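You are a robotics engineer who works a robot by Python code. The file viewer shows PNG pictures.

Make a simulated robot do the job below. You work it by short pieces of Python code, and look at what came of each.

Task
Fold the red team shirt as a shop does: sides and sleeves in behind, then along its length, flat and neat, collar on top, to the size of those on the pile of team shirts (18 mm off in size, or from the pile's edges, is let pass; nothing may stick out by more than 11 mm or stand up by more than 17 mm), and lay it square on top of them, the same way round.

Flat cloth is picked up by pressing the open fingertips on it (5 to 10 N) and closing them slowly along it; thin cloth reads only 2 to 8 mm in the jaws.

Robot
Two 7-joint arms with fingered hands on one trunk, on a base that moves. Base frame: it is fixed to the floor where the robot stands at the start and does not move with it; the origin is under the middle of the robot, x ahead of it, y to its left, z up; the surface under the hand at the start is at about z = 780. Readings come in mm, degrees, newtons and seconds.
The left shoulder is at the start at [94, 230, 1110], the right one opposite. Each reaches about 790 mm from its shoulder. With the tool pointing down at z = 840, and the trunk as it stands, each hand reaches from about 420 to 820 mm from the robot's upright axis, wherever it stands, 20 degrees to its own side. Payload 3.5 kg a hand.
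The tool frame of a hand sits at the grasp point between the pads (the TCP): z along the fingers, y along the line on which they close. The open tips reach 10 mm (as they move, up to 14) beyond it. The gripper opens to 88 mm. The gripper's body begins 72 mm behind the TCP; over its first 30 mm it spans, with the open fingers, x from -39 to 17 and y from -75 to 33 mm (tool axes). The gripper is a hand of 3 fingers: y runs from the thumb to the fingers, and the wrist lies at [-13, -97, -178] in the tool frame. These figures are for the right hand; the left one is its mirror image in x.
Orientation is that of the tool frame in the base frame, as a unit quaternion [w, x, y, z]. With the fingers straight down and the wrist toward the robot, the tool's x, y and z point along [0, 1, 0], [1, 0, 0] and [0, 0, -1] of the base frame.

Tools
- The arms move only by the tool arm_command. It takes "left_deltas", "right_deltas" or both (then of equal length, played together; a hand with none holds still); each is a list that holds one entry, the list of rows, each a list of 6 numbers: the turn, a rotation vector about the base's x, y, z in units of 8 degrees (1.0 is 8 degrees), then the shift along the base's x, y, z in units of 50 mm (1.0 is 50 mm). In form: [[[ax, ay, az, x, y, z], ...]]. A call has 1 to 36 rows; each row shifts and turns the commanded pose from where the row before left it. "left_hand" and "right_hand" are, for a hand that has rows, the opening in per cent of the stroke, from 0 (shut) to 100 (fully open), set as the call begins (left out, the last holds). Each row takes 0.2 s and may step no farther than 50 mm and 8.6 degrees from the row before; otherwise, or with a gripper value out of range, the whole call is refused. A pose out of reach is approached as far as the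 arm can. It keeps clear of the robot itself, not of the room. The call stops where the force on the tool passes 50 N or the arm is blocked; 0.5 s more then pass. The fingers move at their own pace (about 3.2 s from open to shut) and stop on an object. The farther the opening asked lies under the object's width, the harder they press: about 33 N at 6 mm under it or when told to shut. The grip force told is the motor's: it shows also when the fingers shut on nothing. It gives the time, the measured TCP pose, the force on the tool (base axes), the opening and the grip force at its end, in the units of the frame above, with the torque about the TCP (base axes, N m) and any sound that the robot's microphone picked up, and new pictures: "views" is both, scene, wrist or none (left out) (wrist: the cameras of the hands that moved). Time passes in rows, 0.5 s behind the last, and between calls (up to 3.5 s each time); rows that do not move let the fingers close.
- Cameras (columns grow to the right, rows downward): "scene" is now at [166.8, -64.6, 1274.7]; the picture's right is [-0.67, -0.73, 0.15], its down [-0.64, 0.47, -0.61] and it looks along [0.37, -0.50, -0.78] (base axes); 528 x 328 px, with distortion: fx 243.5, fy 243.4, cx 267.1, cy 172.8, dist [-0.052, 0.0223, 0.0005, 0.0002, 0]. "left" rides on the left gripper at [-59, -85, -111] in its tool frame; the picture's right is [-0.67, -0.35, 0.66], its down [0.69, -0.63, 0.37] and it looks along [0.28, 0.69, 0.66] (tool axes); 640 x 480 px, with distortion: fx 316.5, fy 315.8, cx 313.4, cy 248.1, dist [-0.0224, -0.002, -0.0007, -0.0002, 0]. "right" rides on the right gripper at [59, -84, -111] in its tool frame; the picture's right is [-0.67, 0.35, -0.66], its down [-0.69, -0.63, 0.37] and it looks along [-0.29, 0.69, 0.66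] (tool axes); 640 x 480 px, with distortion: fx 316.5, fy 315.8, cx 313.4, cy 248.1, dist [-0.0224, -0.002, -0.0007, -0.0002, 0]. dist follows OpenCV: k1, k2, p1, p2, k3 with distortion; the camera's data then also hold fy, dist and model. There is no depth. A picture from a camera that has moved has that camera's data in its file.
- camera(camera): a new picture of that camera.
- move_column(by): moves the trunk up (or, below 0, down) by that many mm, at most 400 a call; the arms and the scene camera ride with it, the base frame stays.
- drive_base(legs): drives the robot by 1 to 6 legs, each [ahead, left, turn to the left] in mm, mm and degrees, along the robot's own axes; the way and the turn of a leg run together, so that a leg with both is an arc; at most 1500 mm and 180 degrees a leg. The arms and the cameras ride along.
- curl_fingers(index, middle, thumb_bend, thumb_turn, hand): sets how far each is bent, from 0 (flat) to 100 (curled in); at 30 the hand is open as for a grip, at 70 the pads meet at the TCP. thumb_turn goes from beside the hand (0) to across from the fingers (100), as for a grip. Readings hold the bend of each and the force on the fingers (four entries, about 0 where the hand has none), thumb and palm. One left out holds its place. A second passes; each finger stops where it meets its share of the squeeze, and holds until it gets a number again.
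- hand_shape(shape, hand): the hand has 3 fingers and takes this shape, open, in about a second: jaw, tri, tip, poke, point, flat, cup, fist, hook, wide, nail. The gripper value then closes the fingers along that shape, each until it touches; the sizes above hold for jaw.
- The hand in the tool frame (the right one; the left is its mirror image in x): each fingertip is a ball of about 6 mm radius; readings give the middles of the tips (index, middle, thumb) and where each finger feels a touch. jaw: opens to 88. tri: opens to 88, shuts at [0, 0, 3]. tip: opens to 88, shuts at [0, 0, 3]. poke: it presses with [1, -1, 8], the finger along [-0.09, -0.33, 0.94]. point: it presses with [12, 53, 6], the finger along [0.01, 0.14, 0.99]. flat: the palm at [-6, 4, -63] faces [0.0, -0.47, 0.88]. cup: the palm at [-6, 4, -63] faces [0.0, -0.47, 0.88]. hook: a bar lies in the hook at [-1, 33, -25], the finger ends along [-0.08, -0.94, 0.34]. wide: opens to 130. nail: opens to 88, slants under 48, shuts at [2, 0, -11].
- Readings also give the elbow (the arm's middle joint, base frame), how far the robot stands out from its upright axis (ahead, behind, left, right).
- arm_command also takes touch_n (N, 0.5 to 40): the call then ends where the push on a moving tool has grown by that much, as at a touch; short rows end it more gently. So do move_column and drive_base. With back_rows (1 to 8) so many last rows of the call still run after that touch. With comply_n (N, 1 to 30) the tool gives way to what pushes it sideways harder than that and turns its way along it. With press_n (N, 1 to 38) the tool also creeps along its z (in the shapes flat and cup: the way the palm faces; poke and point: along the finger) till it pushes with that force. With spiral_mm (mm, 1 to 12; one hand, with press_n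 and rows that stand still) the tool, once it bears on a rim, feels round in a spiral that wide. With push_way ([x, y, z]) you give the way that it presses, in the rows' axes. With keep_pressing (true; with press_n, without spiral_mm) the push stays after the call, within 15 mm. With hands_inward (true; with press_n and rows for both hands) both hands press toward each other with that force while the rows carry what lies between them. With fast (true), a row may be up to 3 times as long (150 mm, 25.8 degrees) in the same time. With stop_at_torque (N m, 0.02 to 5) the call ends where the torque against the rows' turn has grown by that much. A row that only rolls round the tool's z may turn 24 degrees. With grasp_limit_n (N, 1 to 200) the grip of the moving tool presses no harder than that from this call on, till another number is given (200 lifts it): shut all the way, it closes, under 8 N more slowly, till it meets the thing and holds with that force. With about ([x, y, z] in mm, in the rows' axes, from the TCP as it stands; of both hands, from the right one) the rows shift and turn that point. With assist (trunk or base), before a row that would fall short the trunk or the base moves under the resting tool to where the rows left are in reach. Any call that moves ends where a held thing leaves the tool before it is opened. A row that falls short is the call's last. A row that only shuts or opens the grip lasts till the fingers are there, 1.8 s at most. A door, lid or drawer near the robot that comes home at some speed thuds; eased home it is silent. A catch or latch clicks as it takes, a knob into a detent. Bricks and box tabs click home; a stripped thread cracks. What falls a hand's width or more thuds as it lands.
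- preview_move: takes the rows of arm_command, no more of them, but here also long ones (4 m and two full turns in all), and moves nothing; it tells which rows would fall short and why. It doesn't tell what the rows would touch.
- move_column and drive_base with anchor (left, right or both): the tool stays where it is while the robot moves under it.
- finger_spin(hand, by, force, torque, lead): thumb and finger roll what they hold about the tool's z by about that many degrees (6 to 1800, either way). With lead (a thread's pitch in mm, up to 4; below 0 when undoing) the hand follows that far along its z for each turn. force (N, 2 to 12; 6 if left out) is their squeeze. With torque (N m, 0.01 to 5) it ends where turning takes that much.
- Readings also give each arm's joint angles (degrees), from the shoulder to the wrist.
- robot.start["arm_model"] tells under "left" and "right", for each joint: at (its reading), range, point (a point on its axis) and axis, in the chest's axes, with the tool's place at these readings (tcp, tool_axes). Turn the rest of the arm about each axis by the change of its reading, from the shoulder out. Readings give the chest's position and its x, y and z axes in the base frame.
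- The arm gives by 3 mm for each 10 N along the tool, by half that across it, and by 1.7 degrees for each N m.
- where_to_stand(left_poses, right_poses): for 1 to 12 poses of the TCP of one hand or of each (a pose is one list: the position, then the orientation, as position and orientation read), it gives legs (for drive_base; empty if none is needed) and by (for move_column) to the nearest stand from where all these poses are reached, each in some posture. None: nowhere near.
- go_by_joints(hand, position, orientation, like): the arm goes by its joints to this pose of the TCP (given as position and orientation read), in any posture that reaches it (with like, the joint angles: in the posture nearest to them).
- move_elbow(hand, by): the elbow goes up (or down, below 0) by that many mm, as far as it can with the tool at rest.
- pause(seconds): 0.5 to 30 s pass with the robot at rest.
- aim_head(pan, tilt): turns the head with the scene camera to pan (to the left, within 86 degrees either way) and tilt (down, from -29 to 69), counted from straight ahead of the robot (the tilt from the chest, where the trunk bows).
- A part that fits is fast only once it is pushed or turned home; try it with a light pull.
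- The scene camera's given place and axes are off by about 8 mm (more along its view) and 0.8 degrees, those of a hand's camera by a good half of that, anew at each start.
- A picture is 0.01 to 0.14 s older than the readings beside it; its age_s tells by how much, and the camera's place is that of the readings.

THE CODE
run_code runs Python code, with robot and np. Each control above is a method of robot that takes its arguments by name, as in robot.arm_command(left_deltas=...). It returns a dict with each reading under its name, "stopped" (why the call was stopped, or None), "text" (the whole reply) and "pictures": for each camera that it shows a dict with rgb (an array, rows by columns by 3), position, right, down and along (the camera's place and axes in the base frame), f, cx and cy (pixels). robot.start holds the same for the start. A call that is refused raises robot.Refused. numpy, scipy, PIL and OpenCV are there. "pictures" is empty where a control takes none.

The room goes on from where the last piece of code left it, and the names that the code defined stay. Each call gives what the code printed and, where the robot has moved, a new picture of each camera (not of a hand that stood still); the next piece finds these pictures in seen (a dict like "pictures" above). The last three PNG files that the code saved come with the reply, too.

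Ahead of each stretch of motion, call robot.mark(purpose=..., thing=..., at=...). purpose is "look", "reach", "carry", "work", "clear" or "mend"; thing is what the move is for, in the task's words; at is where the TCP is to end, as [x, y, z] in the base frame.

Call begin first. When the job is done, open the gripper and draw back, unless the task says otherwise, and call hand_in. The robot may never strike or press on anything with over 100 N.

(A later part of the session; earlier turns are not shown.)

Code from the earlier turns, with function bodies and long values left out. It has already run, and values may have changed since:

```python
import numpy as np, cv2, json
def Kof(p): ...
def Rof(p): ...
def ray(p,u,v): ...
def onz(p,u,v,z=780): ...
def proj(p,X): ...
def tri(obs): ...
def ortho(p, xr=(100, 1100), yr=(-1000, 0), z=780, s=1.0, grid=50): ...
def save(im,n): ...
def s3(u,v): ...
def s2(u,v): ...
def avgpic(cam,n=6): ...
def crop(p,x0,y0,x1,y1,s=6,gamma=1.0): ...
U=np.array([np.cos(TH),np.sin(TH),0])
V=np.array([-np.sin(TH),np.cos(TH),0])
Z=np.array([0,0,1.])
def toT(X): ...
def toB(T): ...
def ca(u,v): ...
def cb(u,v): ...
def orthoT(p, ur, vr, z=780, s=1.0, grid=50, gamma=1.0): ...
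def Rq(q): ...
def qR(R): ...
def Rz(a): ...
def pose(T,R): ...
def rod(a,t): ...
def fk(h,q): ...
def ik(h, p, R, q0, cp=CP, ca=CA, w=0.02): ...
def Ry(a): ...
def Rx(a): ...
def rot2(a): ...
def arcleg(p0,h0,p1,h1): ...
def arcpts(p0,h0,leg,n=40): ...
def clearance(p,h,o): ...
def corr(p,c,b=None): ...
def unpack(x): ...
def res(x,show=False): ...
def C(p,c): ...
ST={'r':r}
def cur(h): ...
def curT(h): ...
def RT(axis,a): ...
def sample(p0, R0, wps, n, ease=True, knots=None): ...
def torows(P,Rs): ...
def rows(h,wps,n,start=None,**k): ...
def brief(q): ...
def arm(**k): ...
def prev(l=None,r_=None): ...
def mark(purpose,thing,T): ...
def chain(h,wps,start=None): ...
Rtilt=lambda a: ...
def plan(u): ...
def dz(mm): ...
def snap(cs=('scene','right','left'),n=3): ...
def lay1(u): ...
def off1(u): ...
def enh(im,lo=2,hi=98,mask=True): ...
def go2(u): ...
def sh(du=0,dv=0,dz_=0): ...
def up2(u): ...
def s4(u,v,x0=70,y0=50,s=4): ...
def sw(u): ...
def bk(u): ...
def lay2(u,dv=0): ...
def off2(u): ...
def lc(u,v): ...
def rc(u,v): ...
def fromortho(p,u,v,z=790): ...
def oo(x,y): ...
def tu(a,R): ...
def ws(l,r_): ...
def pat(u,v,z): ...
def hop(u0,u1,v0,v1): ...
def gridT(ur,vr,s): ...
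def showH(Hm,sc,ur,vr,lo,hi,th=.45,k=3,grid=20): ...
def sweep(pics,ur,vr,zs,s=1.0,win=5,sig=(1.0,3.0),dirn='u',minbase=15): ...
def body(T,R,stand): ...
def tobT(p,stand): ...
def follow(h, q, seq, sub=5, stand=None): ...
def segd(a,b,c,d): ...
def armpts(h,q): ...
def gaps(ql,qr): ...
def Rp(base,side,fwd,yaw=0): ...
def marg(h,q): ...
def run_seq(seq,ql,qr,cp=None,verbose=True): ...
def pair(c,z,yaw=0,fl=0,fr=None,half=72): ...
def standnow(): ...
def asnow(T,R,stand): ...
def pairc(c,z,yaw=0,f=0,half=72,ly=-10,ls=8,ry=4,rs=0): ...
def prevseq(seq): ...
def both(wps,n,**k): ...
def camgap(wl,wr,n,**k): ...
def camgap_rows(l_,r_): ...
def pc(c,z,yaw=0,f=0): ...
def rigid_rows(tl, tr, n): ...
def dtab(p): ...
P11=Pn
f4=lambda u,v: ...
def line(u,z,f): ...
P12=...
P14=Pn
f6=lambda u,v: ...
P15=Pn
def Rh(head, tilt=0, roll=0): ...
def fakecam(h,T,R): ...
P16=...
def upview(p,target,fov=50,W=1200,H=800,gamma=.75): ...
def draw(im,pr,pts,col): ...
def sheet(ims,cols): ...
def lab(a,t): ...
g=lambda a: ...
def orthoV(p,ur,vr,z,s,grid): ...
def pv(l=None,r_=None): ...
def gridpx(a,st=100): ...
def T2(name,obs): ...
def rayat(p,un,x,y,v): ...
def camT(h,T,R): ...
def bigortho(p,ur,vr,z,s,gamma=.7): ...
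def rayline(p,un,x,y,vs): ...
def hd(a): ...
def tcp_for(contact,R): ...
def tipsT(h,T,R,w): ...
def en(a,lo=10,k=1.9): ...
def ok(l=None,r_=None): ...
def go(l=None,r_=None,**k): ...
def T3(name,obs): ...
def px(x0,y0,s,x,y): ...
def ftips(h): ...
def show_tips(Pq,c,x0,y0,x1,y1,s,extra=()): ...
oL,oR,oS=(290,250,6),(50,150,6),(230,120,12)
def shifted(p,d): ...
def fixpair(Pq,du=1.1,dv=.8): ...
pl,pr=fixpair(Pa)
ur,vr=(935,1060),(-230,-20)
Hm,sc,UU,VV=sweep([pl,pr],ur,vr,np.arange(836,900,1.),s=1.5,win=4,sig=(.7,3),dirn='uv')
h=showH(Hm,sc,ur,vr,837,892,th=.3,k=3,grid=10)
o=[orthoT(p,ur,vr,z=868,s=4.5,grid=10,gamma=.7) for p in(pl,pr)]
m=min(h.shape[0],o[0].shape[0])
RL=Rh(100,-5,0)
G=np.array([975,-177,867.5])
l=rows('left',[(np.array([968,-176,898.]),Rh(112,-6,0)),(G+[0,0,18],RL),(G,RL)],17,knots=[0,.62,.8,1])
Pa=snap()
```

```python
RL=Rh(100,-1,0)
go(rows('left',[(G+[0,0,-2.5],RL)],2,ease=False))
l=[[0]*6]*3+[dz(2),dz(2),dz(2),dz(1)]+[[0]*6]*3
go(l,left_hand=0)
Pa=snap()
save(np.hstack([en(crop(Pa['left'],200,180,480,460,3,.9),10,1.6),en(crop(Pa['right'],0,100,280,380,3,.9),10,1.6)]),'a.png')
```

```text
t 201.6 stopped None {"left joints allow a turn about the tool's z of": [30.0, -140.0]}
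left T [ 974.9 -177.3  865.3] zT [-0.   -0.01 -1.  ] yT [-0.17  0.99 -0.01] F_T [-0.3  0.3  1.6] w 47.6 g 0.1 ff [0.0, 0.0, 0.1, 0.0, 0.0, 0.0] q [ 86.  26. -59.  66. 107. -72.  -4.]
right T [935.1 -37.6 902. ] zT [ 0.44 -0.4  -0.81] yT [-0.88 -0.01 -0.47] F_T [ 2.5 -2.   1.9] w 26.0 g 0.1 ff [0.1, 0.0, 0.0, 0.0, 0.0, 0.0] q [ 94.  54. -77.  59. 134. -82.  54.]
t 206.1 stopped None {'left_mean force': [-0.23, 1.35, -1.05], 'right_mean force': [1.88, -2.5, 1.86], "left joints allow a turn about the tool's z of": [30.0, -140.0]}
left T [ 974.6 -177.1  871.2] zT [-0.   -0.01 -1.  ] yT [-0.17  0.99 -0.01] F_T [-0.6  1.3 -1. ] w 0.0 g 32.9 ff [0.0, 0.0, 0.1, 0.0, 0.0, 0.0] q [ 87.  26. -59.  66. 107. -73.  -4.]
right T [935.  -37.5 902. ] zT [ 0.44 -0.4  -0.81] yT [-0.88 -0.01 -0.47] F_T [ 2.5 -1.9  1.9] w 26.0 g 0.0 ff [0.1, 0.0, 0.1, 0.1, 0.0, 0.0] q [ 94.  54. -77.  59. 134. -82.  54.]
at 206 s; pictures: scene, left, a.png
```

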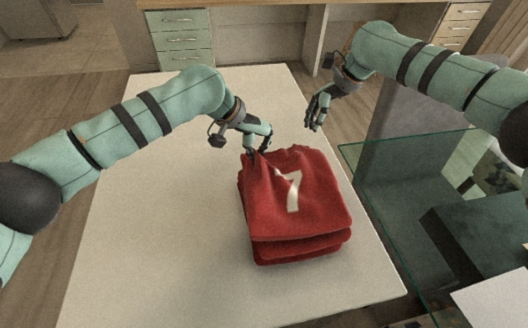

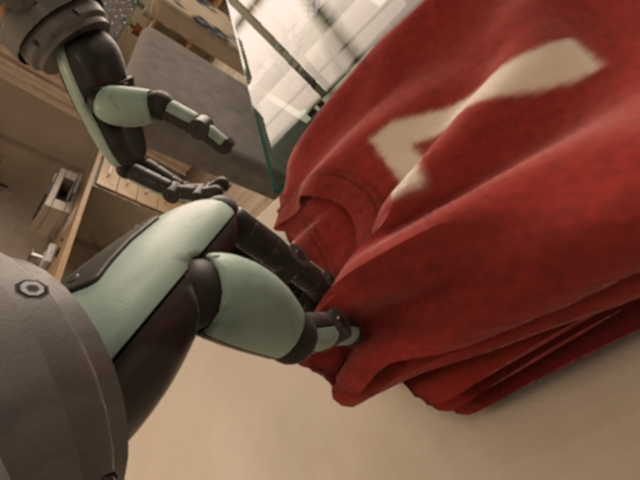

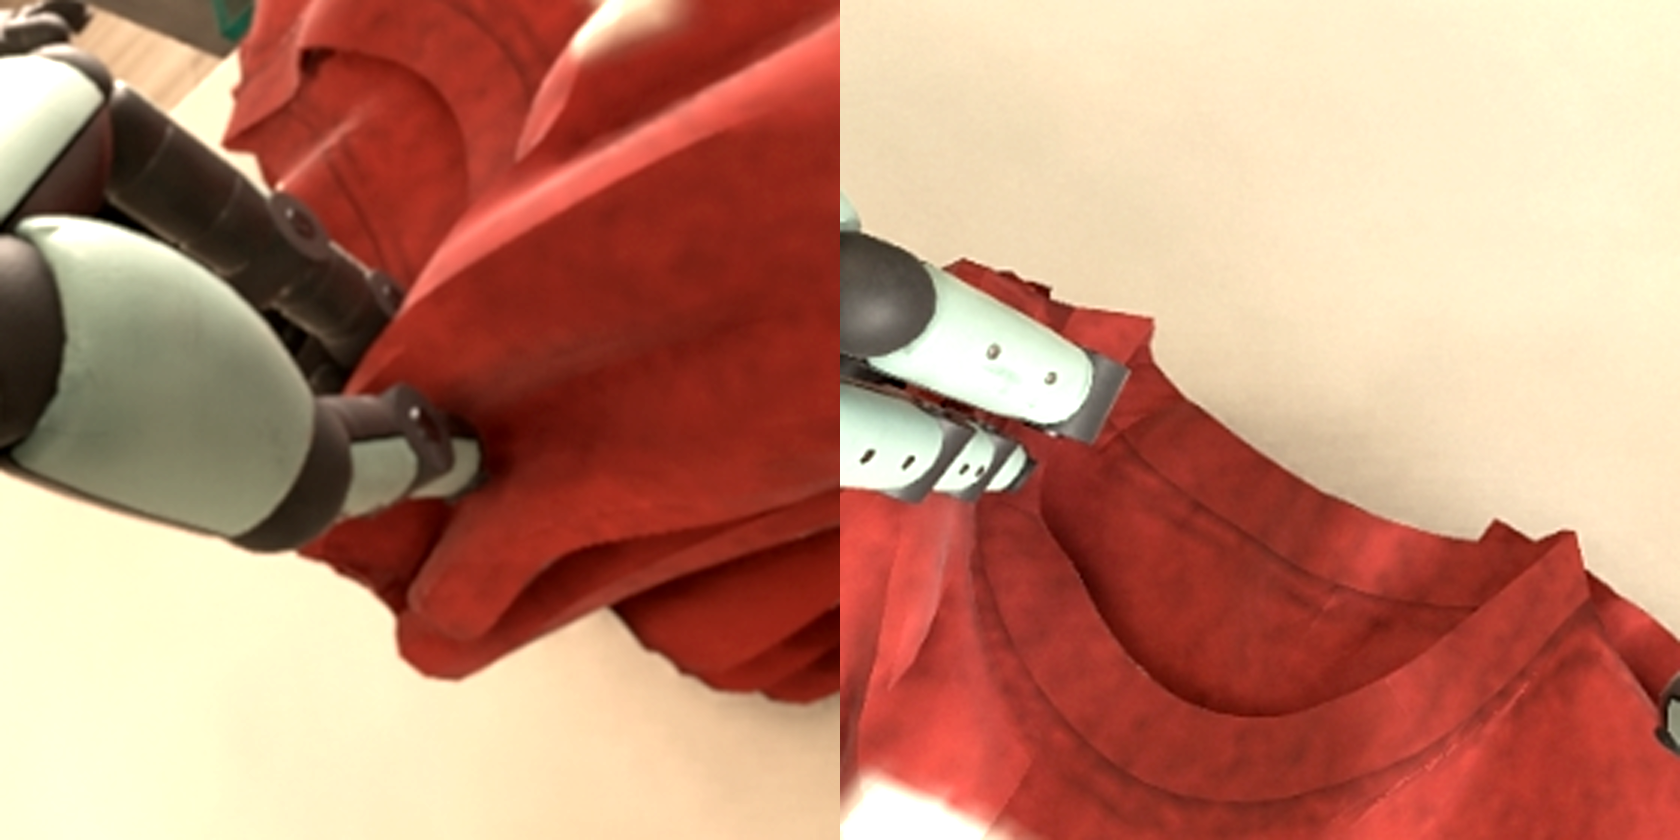

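```python
mark('mend','red team shirt',(990,-172,926))
go(rows('left',[((990,-172,926),RL)],6))
Pa=snap()
a,_,_=upview(Pa['left'],(1000,-200,880),fov=75,W=900,H=800,gamma=.7)
save(np.hstack([a,en(crop(Pa['right'],0,100,320,420,2.5,.9),10,1.6)]),'a.png')
save(en(crop(Pa['scene'],205,110,365,275,6,.8),10,1.4),'b.png')
```

```text
t 207.7 stopped None {"left joints allow a turn about the tool's z of": [40.0, -130.0]}
left T [ 989.9 -171.7  927. ] zT [ 0.01 -0.02 -1.  ] yT [-0.18  0.98 -0.02] F_T [ 0.2 -0.1 -0.7] w 0.0 g 33.0 ff [0.0, 0.0, 0.0, 0.0, 0.1, 0.1] q [ 93.  29. -60.  72. 112. -76.   4.]
right T [935.  -37.4 901.9] zT [ 0.44 -0.4  -0.81] yT [-0.88 -0.01 -0.47] F_T [ 2.1 -0.9  1.6] w 26.0 g 0.0 ff [0.0, 0.0, 0.1, 0.0, 0.0, 0.0] q [ 94.  54. -77.  59. 134. -82.  54.]
at 208 s; pictures: scene, left, a.png, b.png
```

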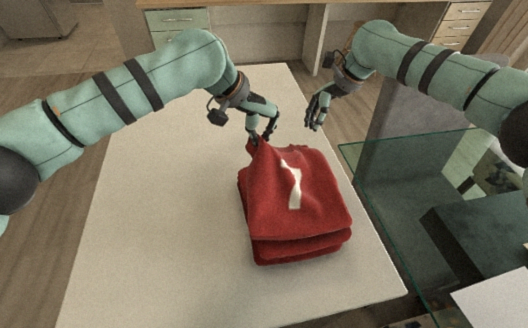

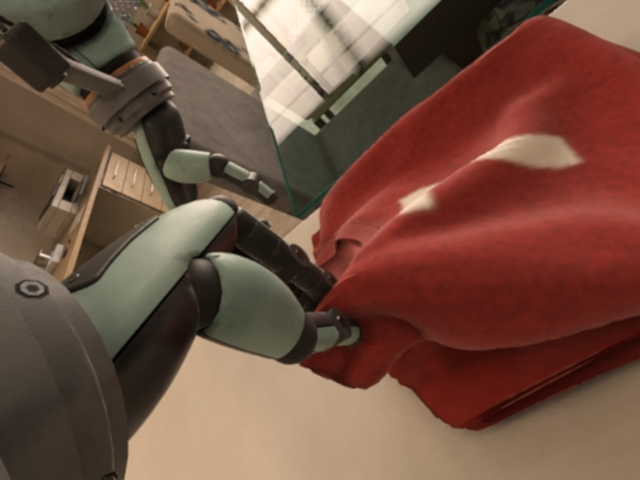

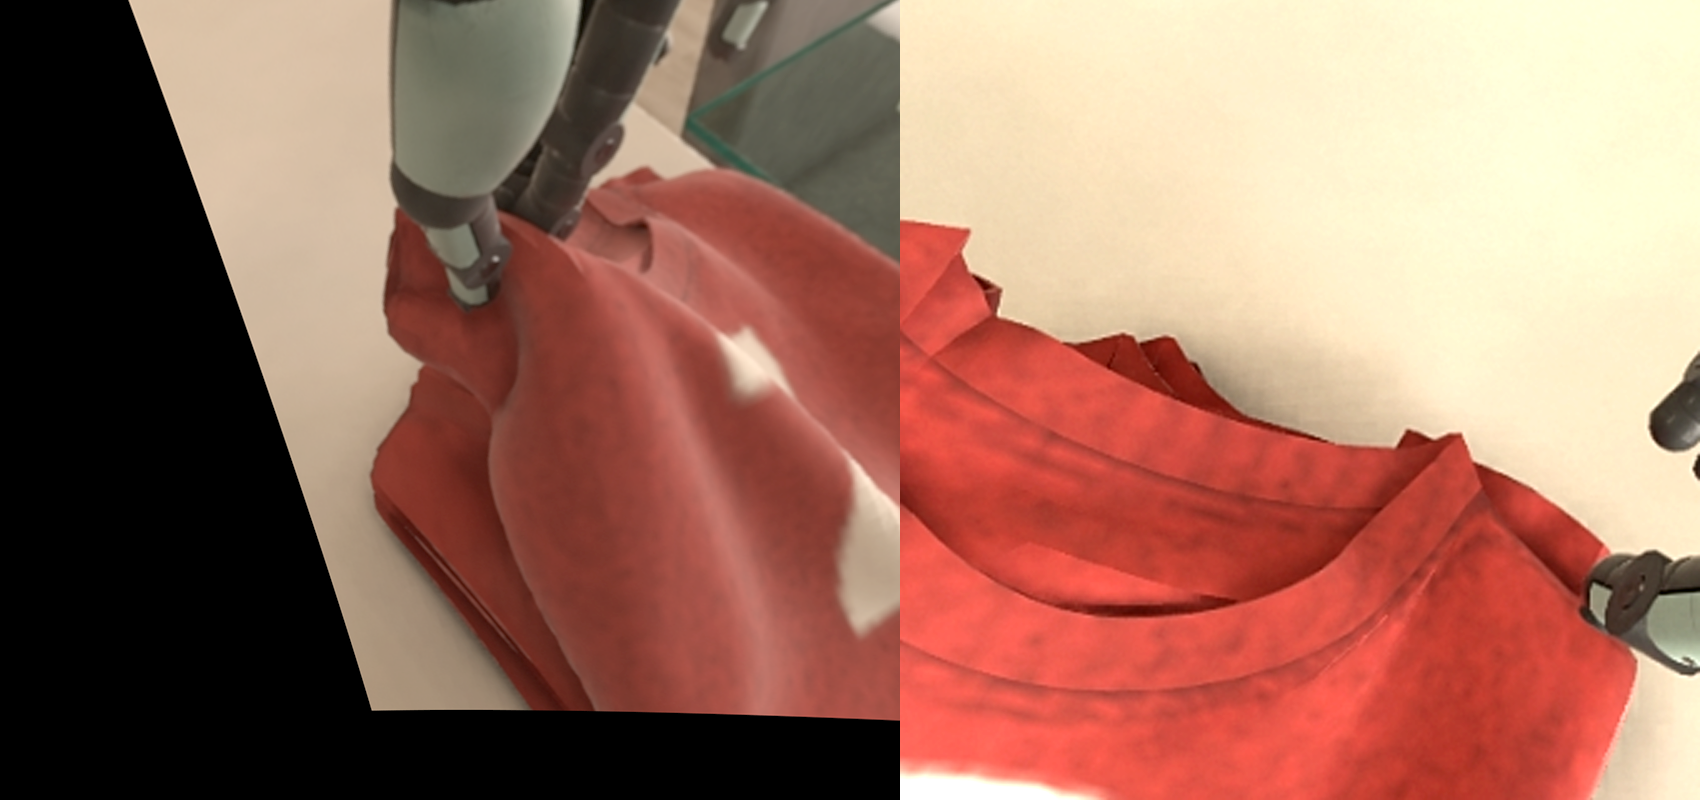

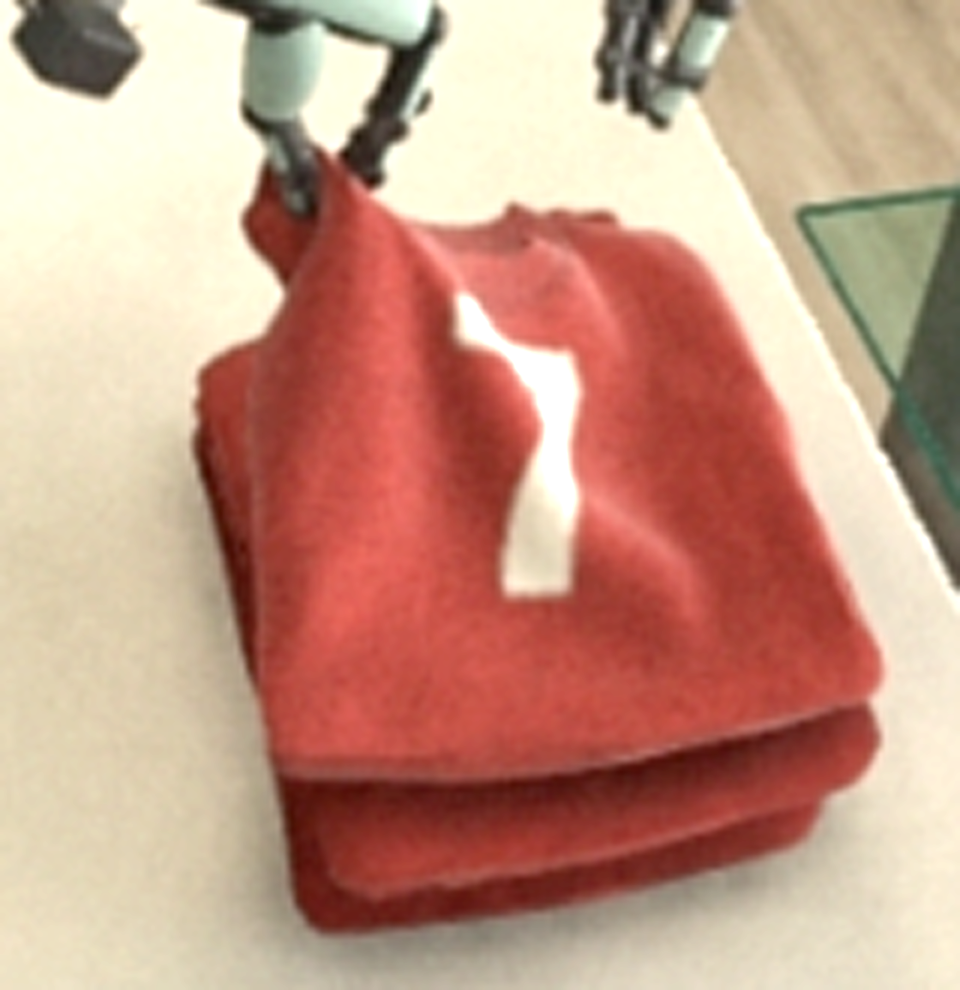

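```python
P26=Pa
oR=(0,100,2.5)
pts=[(970,228),(1000,290),(1000,318),(1062,345),(1130,372),(1200,402),(1262,425),(1330,443),(1398,447),(1408,430),(1461,433),(1125,335),(1172,337)]
sc_=en(crop(Pa['scene'],235,120,325,180,14,.8),10,1.4);lf=en(crop(Pa['left'],280,200,400,320,7,.8),10,1.5)
for i,(x,y) in enumerate(pts):
    uv=px(*oR,x-900,y);prevp=None;line_=[]
    for z in range(830,941,10):
        X=onz(Pa['right'],uv[0],uv[1],z);line_.append(toT(X).round().tolist())
        a=proj(Pa['scene'],np.array(X)[None])[0];c=(int((a[0]-235+.5)*14),int((a[1]-120+.5)*14))
        col=(0,255,255) if z%50 else (0,0,255)
        if i in(0,3,4,5,6,7,8,10):
            cv2.circle(sc_,c,2,col,-1)
            if z==940: cv2.putText(sc_,str(i),c,0,.6,(0,0,0),2)
    print(i,line_[2],line_[5],line_[8])
save(sc_,'a.png')
save(orthoT(Pa['scene'],(900,1240),(-290,20),z=852,s=3,grid=20,gamma=.8),'c.png')
```

```text
0 [958.0, -219.0, 850.0] [957.0, -193.0, 880.0] [957.0, -167.0, 910.0]
1 [967.0, -202.0, 850.0] [965.0, -179.0, 880.0] [963.0, -155.0, 910.0]
2 [972.0, -197.0, 850.0] [970.0, -175.0, 880.0] [967.0, -152.0, 910.0]
3 [970.0, -181.0, 850.0] [968.0, -160.0, 880.0] [966.0, -140.0, 910.0]
4 [968.0, -163.0, 850.0] [966.0, -145.0, 880.0] [964.0, -128.0, 910.0]
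5 [965.0, -145.0, 850.0] [964.0, -130.0, 880.0] [962.0, -115.0, 910.0]
6 [963.0, -129.0, 850.0] [961.0, -116.0, 880.0] [960.0, -104.0, 910.0]
7 [958.0, -113.0, 850.0] [958.0, -103.0, 880.0] [957.0, -92.0, 910.0]
8 [951.0, -98.0, 850.0] [951.0, -90.0, 880.0] [952.0, -82.0, 910.0]
9 [946.0, -99.0, 850.0] [947.0, -91.0, 880.0] [949.0, -83.0, 910.0]
10 [940.0, -87.0, 850.0] [942.0, -81.0, 880.0] [944.0, -74.0, 910.0]
11 [961.0, -170.0, 850.0] [960.0, -151.0, 880.0] [959.0, -133.0, 910.0]
12 [955.0, -160.0, 850.0] [955.0, -143.0, 880.0] [955.0, -126.0, 910.0]
at 208 s; pictures: a.png, c.png
```

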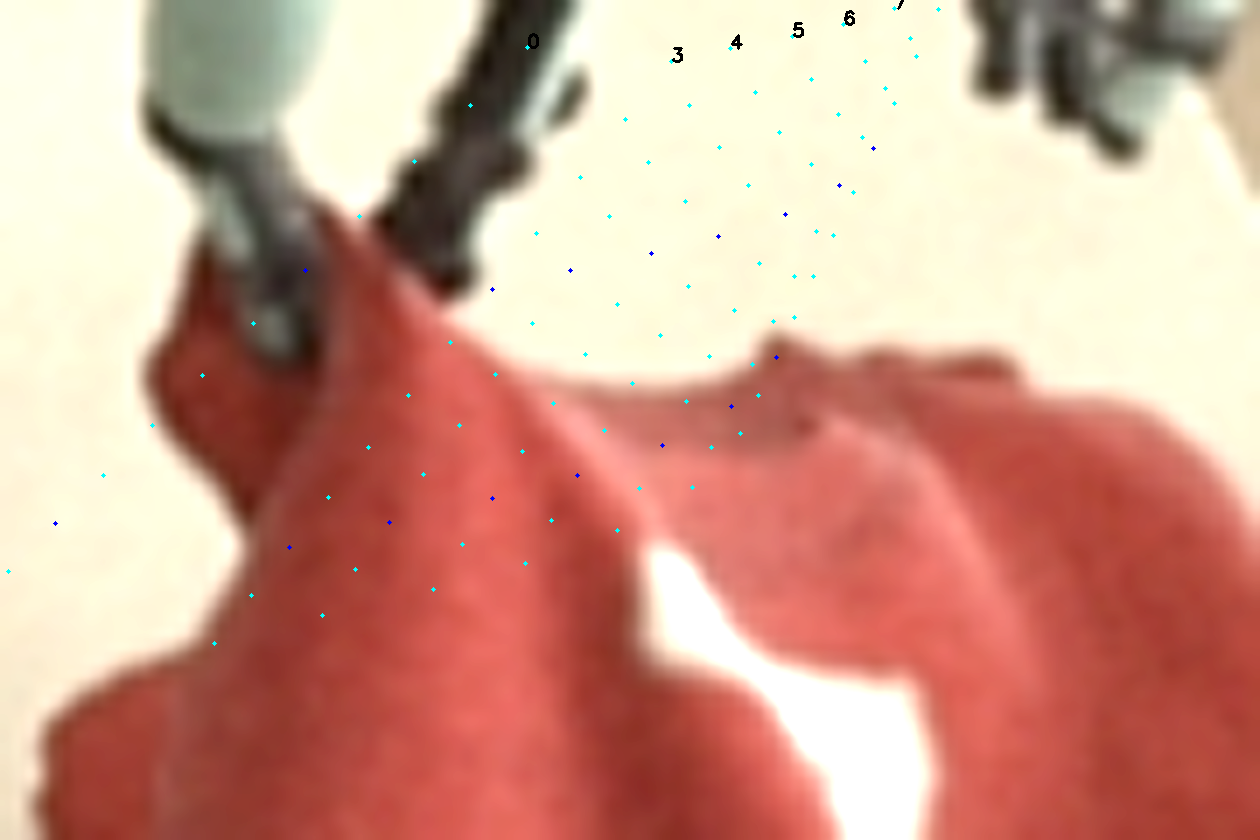

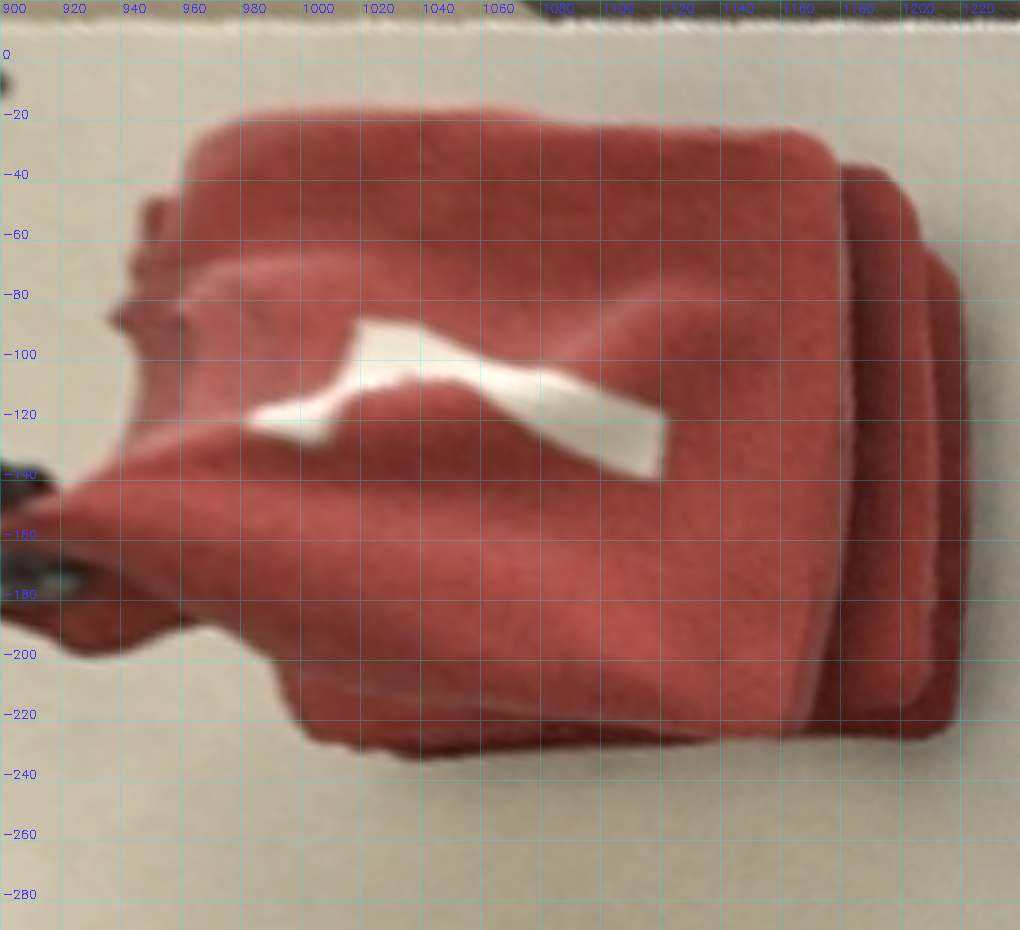

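```python
ur,vr=(1120,1230),(-260,0)
ims=[]
for nm,p in[('14L',P14['left']),('14R',P14['right']),('15L',P15['left']),('15R',P15['right']),('16S',P16['scene']),('12S',P12['scene'])]:
    print(nm,toT(p['position']).round())
    ims.append(lab(orthoT(p,ur,vr,z=786,s=2.6,grid=20,gamma=.55),'   '+nm))
save(np.hstack(ims),'a.png')
ur,vr=(920,1230),(-270,0)
save(np.hstack([orthoT(P12['scene'],ur,vr,z=830,s=2.7,grid=20,gamma=.7),orthoT(P11['scene'],ur,vr,z=830,s=2.7,grid=20,gamma=.7)]),'b.png')
save(np.hstack([orthoT(P26['left'],(930,1130),(-260,-160),z=z,s=4,grid=20,gamma=.55) for z in(787,830)]),'c.png');print(toT(P26['left']['position']).round())
```

```text
14L [1307. -166.  926.]
14R [1286. -101.  912.]
15L [1313. -164. 1022.]
15R [1296. -101. 1007.]
16S [1435. -250. 1273.]
12S [1434. -250. 1273.]
[1065. -247. 1049.]
at 208 s; pictures: a.png, b.png, c.png
```

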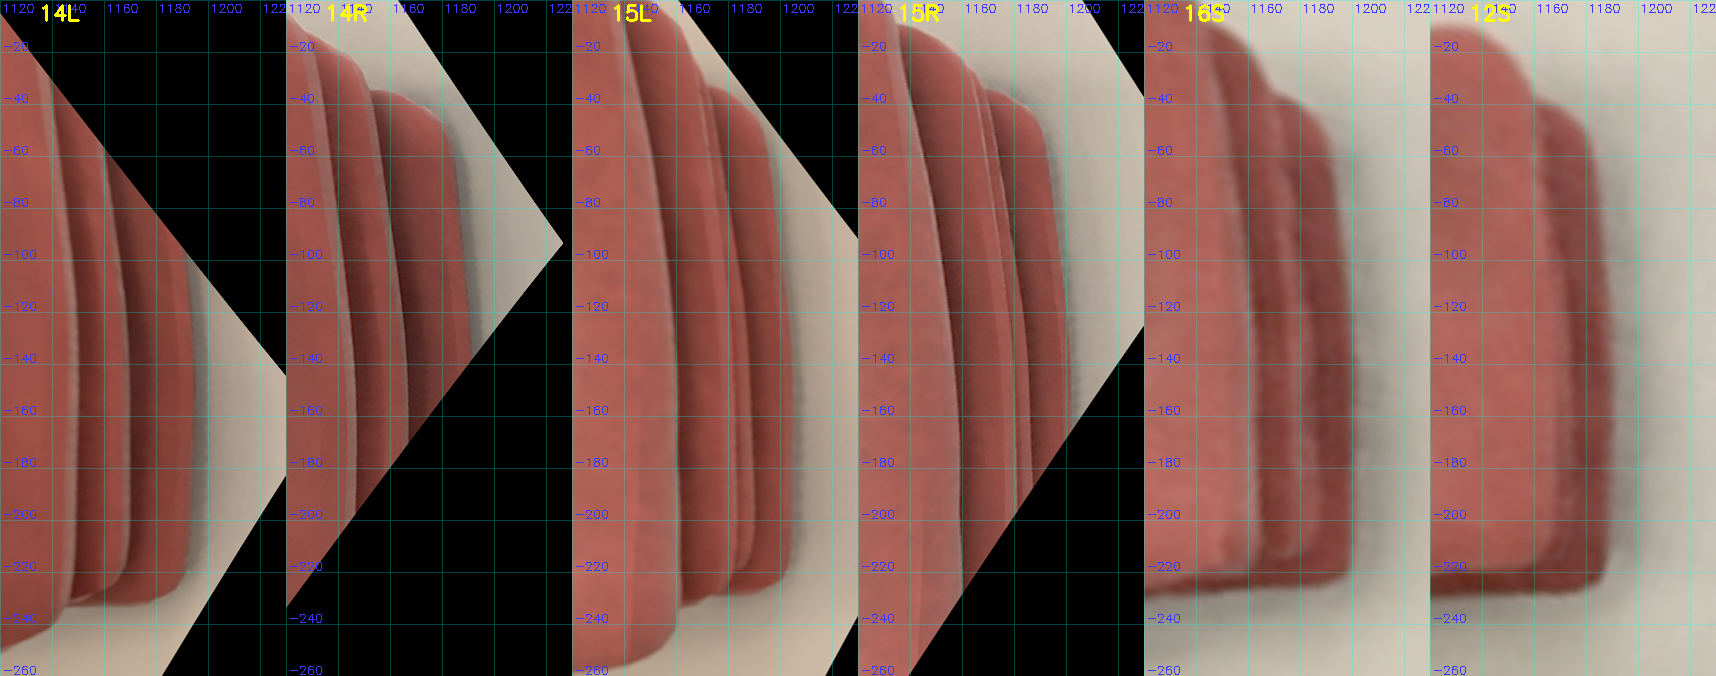

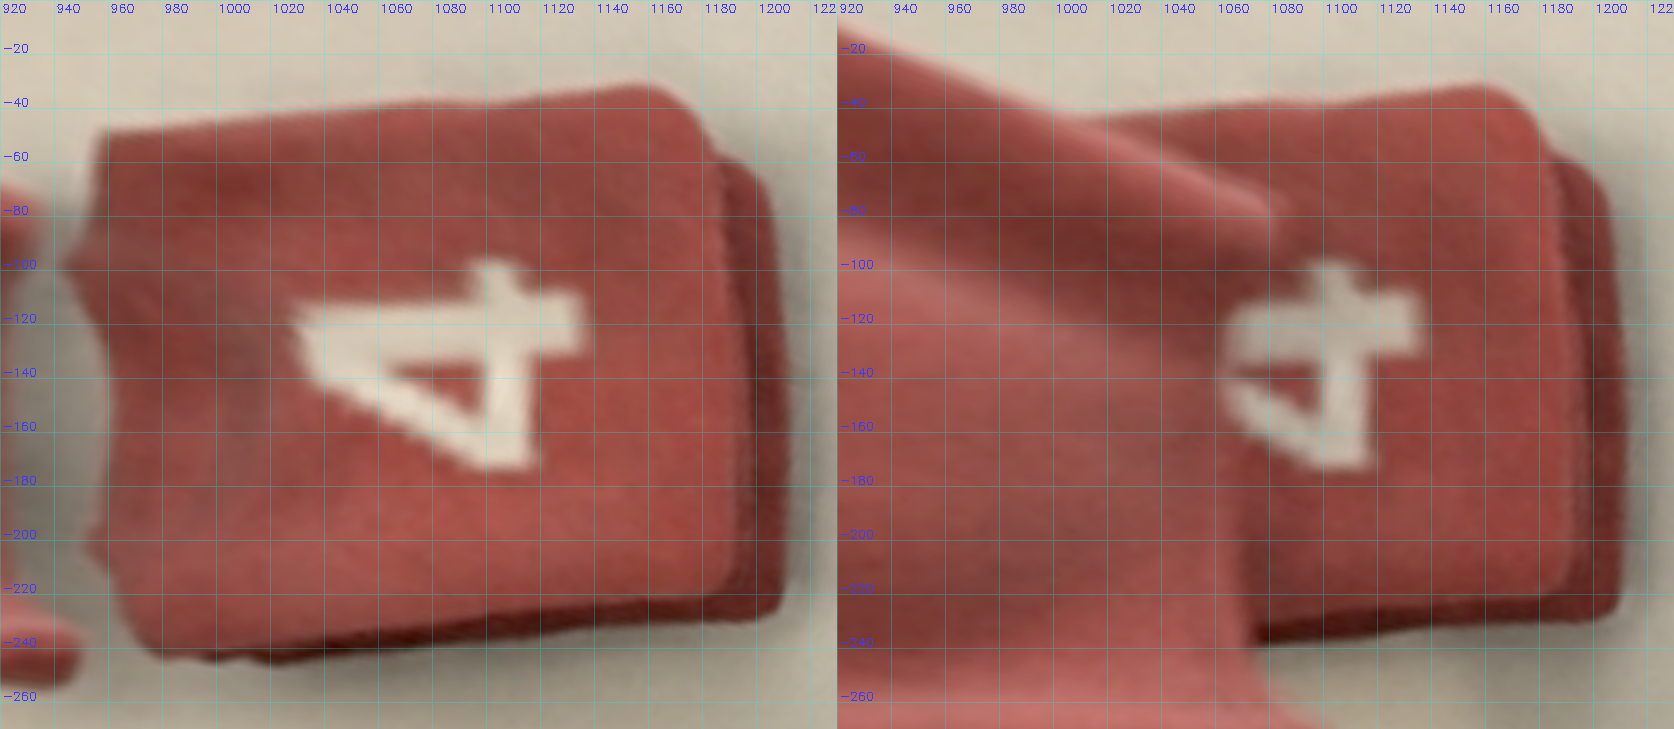

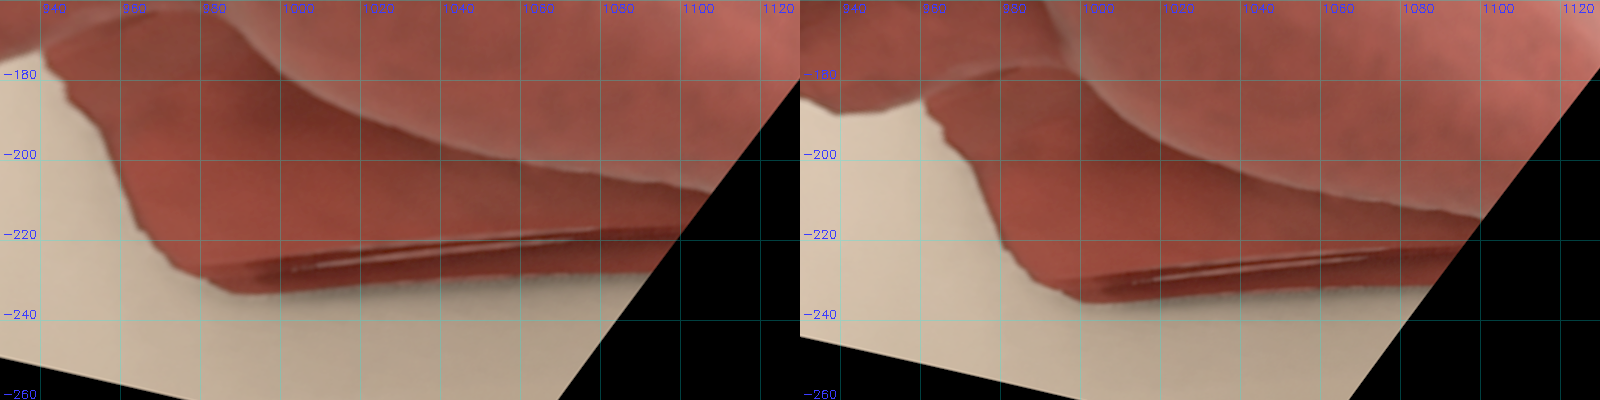

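```python
def Rs(head,tilt,rho,pitch=0):
    # hand leaning outward by rho about the u axis (rho>0: top toward +v)
    return RT(V,pitch)@RT(U,-rho)@Rh(head,tilt,0)
RR=Rs(180,-45,38);print(toT(RR[:,2]).round(2),toT(RR[:,1]).round(2),toT(RR[:,0]).round(2))
nrm=toT(RT(U,-38)@Z);E=np.array([965,-134,880.5])
GR=tcp_for(E+[14,0,0]+2*nrm,RR)
for w in(30,1): print([ (round(t[0]-E[0],1),round((np.array(t)-E)@nrm,1)) for t in tipsT('right',GR,RR,w)])
PR=GR+[-10,0,0]
print(GR,camT('right',GR,RR),camT('left',curT('left'),cur('left')[1]))
r_=rows('right',[(PR+[-8,0,0]+32*nrm,RR),(PR+[-2,0,0]+8*nrm,RR),(PR,RR)],11)
print(ok(None,r_),np.linalg.norm(np.array(r_)[:,:3],axis=1).max())
```

```text
[ 0.71 -0.44 -0.56] [-0.71 -0.44 -0.56] [-0.   -0.79  0.62]
[(np.float64(-0.1), np.float64(-13.6)), (np.float64(-0.4), np.float64(-13.4)), (np.float64(28.8), np.float64(18.2))]
[(np.float64(10.1), np.float64(-3.3)), (np.float64(9.9), np.float64(-3.1)), (np.float64(18.6), np.float64(8.0))]
[ 976.87867966 -131.46266184  883.74764475] [ 958.  -93. 1029.] [1062. -243. 1040.]
True 0.5171865893239593
at 208 s; pictures: scene
```

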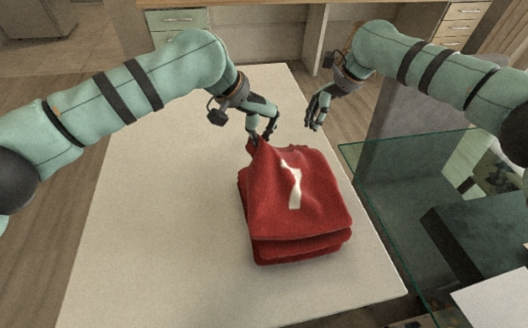

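```python
mark('mend','red team shirt',GR)
go(None,r_,right_hand=35)
Pb=snap()
save(np.hstack([show_tips(Pb,'right',200,200,380,380,5,extra=[E,(964,-131,878),(962,-120,870),(966,-141,887),(967,-150,896)]),show_tips(Pb,'scene',235,110,310,185,12,extra=[E])]),'a.png')
```

```text
t 211.3 stopped None {"right joints allow a turn about the tool's z of": [50.0, -20.0]}
left T [ 990.  -171.8  926.9] zT [ 0.01 -0.02 -1.  ] yT [-0.18  0.98 -0.02] F_T [-0.2  0.1 -1.3] w 0.0 g 32.9 ff [0.1, 0.0, 0.0, 0.0, 0.0, 0.1] q [ 93.  29. -60.  72. 112. -76.   4.]
right T [ 967.2 -131.   883.5] zT [ 0.7  -0.44 -0.56] yT [-0.71 -0.43 -0.55] F_T [ 2.3 -1.1  2.8] w 30.2 g 0.2 ff [0.0, 0.0, 0.0, 0.1, 0.0, 0.0] q [  84.   33.  -49.   39.  141. -109.   48.]
at 211 s; pictures: scene, right, a.png
```

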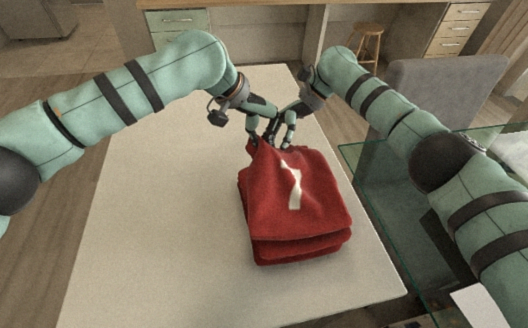

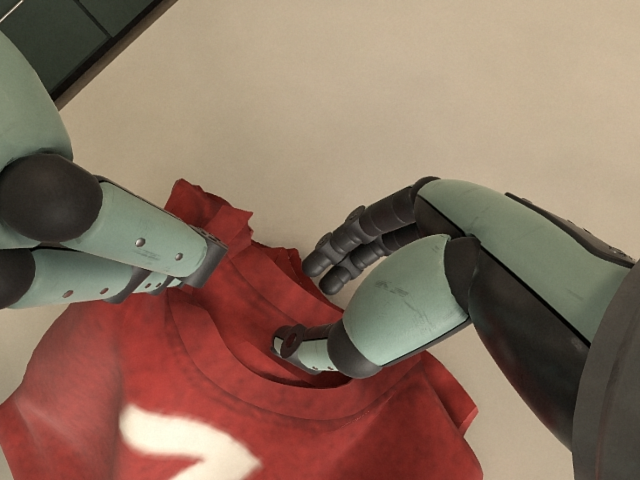

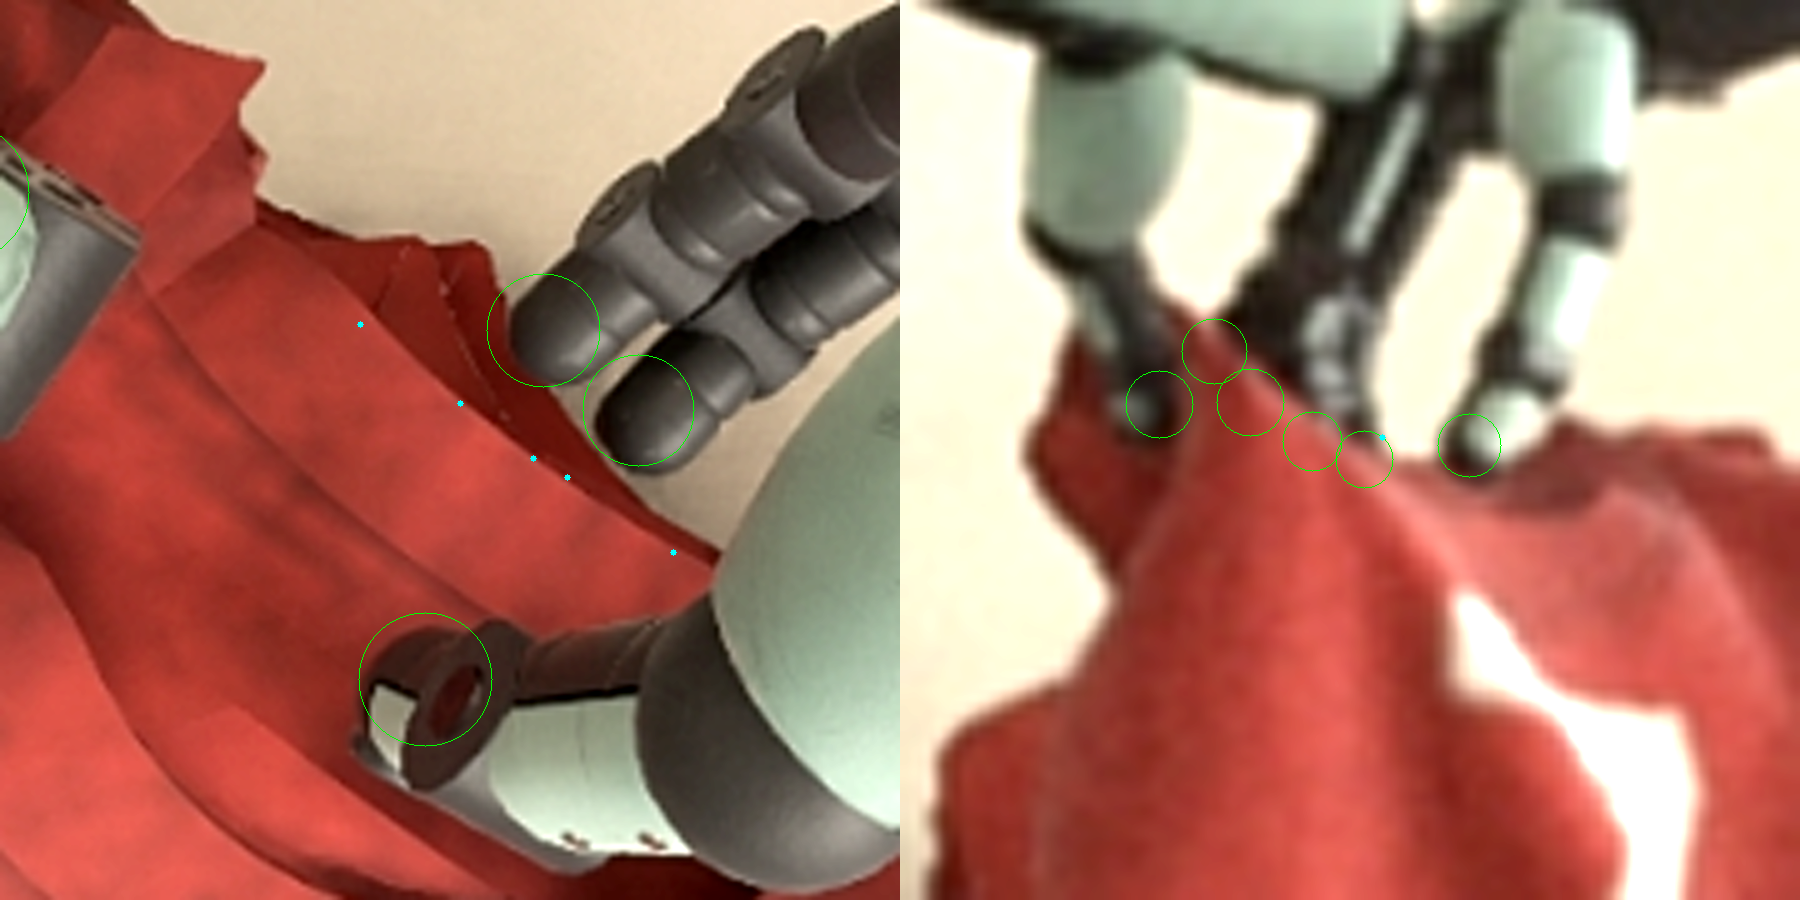

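```python
go(None,rows('right',[(GR,RR)],3))
Pc=snap(('right',))
save(show_tips(Pc,'right',200,200,380,380,5,extra=[E,(964,-131,878),(962,-120,870),(966,-141,887),(967,-150,896)]),'a.png')
```

```text
t 212.2 stopped None {"right joints allow a turn about the tool's z of": [60.0, -30.0]}
left T [ 990.  -171.8  926.9] zT [ 0.01 -0.02 -1.  ] yT [-0.18  0.98 -0.02] F_T [-0.3  0.  -1.2] w 0.0 g 33.1 ff [0.0, 0.0, 0.0, 0.1, 0.0, 0.0] q [ 93.  29. -60.  72. 112. -76.   4.]
right T [ 977.  -131.1  883.7] zT [ 0.71 -0.43 -0.56] yT [-0.71 -0.44 -0.56] F_T [ 1.5 -1.   2.9] w 30.2 g 0.1 ff [0.0, 0.1, 0.0, 0.0, 0.0, 0.0] q [  82.   36.  -49.   45.  141. -108.   50.]
at 212 s; pictures: scene, right, a.png
```

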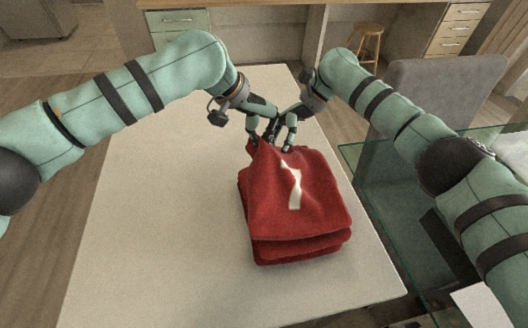

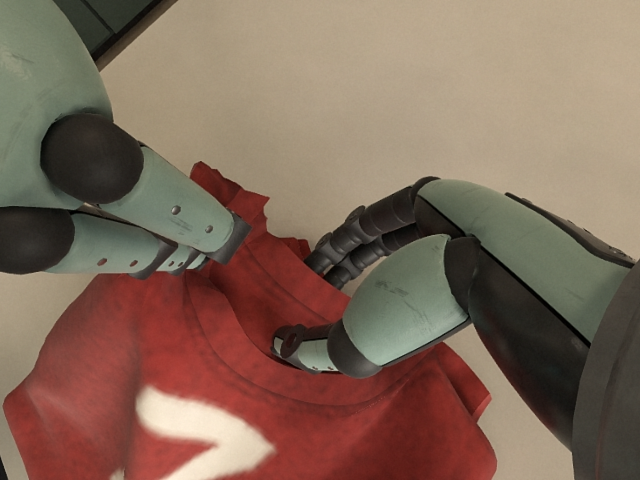

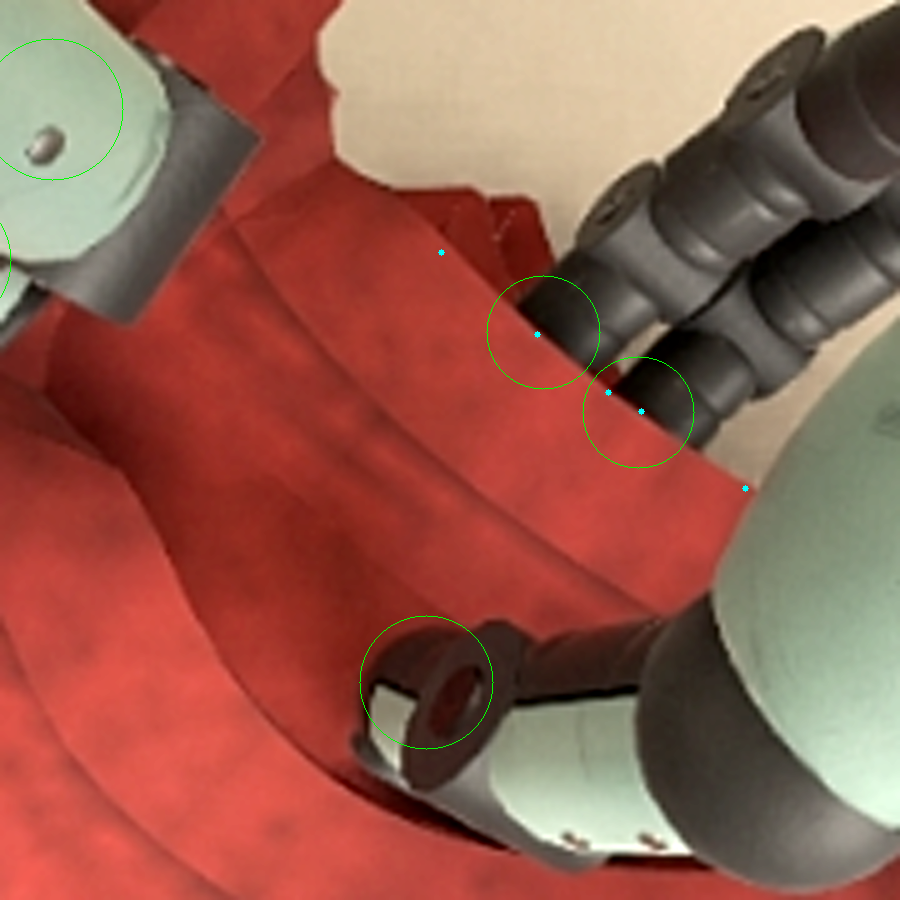

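```python
go(None,[[0]*6]*6,right_hand=0)
Pc=snap()
save(en(crop(Pc['right'],150,140,400,390,3.5,.9),10,1.5),'a.png')
a,_,_=upview(Pc['left'],(1000,-200,880),fov=75,W=900,H=800,gamma=.7);save(a,'b.png')
```

```text
t 215.2 stopped None {'left_mean force': [-0.21, 0.34, -1.34], 'right_mean force': [1.14, -1.49, 3.03], "right joints allow a turn about the tool's z of": [60.0, -30.0]}
left T [ 990.  -171.8  926.8] zT [ 0.01 -0.02 -1.  ] yT [-0.18  0.98 -0.02] F_T [-0.3  0.4 -1.5] w 0.0 g 33.3 ff [0.0, 0.0, 0.1, 0.0, 0.0, 0.0] q [ 93.  29. -60.  72. 112. -76.   4.]
right T [ 976.8 -131.5  883.8] zT [ 0.71 -0.43 -0.56] yT [-0.71 -0.44 -0.56] F_T [ 1.5 -1.4  3.2] w 0.0 g 33.0 ff [0.0, 0.0, 0.0, 0.1, 0.0, 0.0] q [  82.   36.  -49.   45.  141. -108.   50.]
at 215 s; pictures: scene, right, a.png, b.png
```

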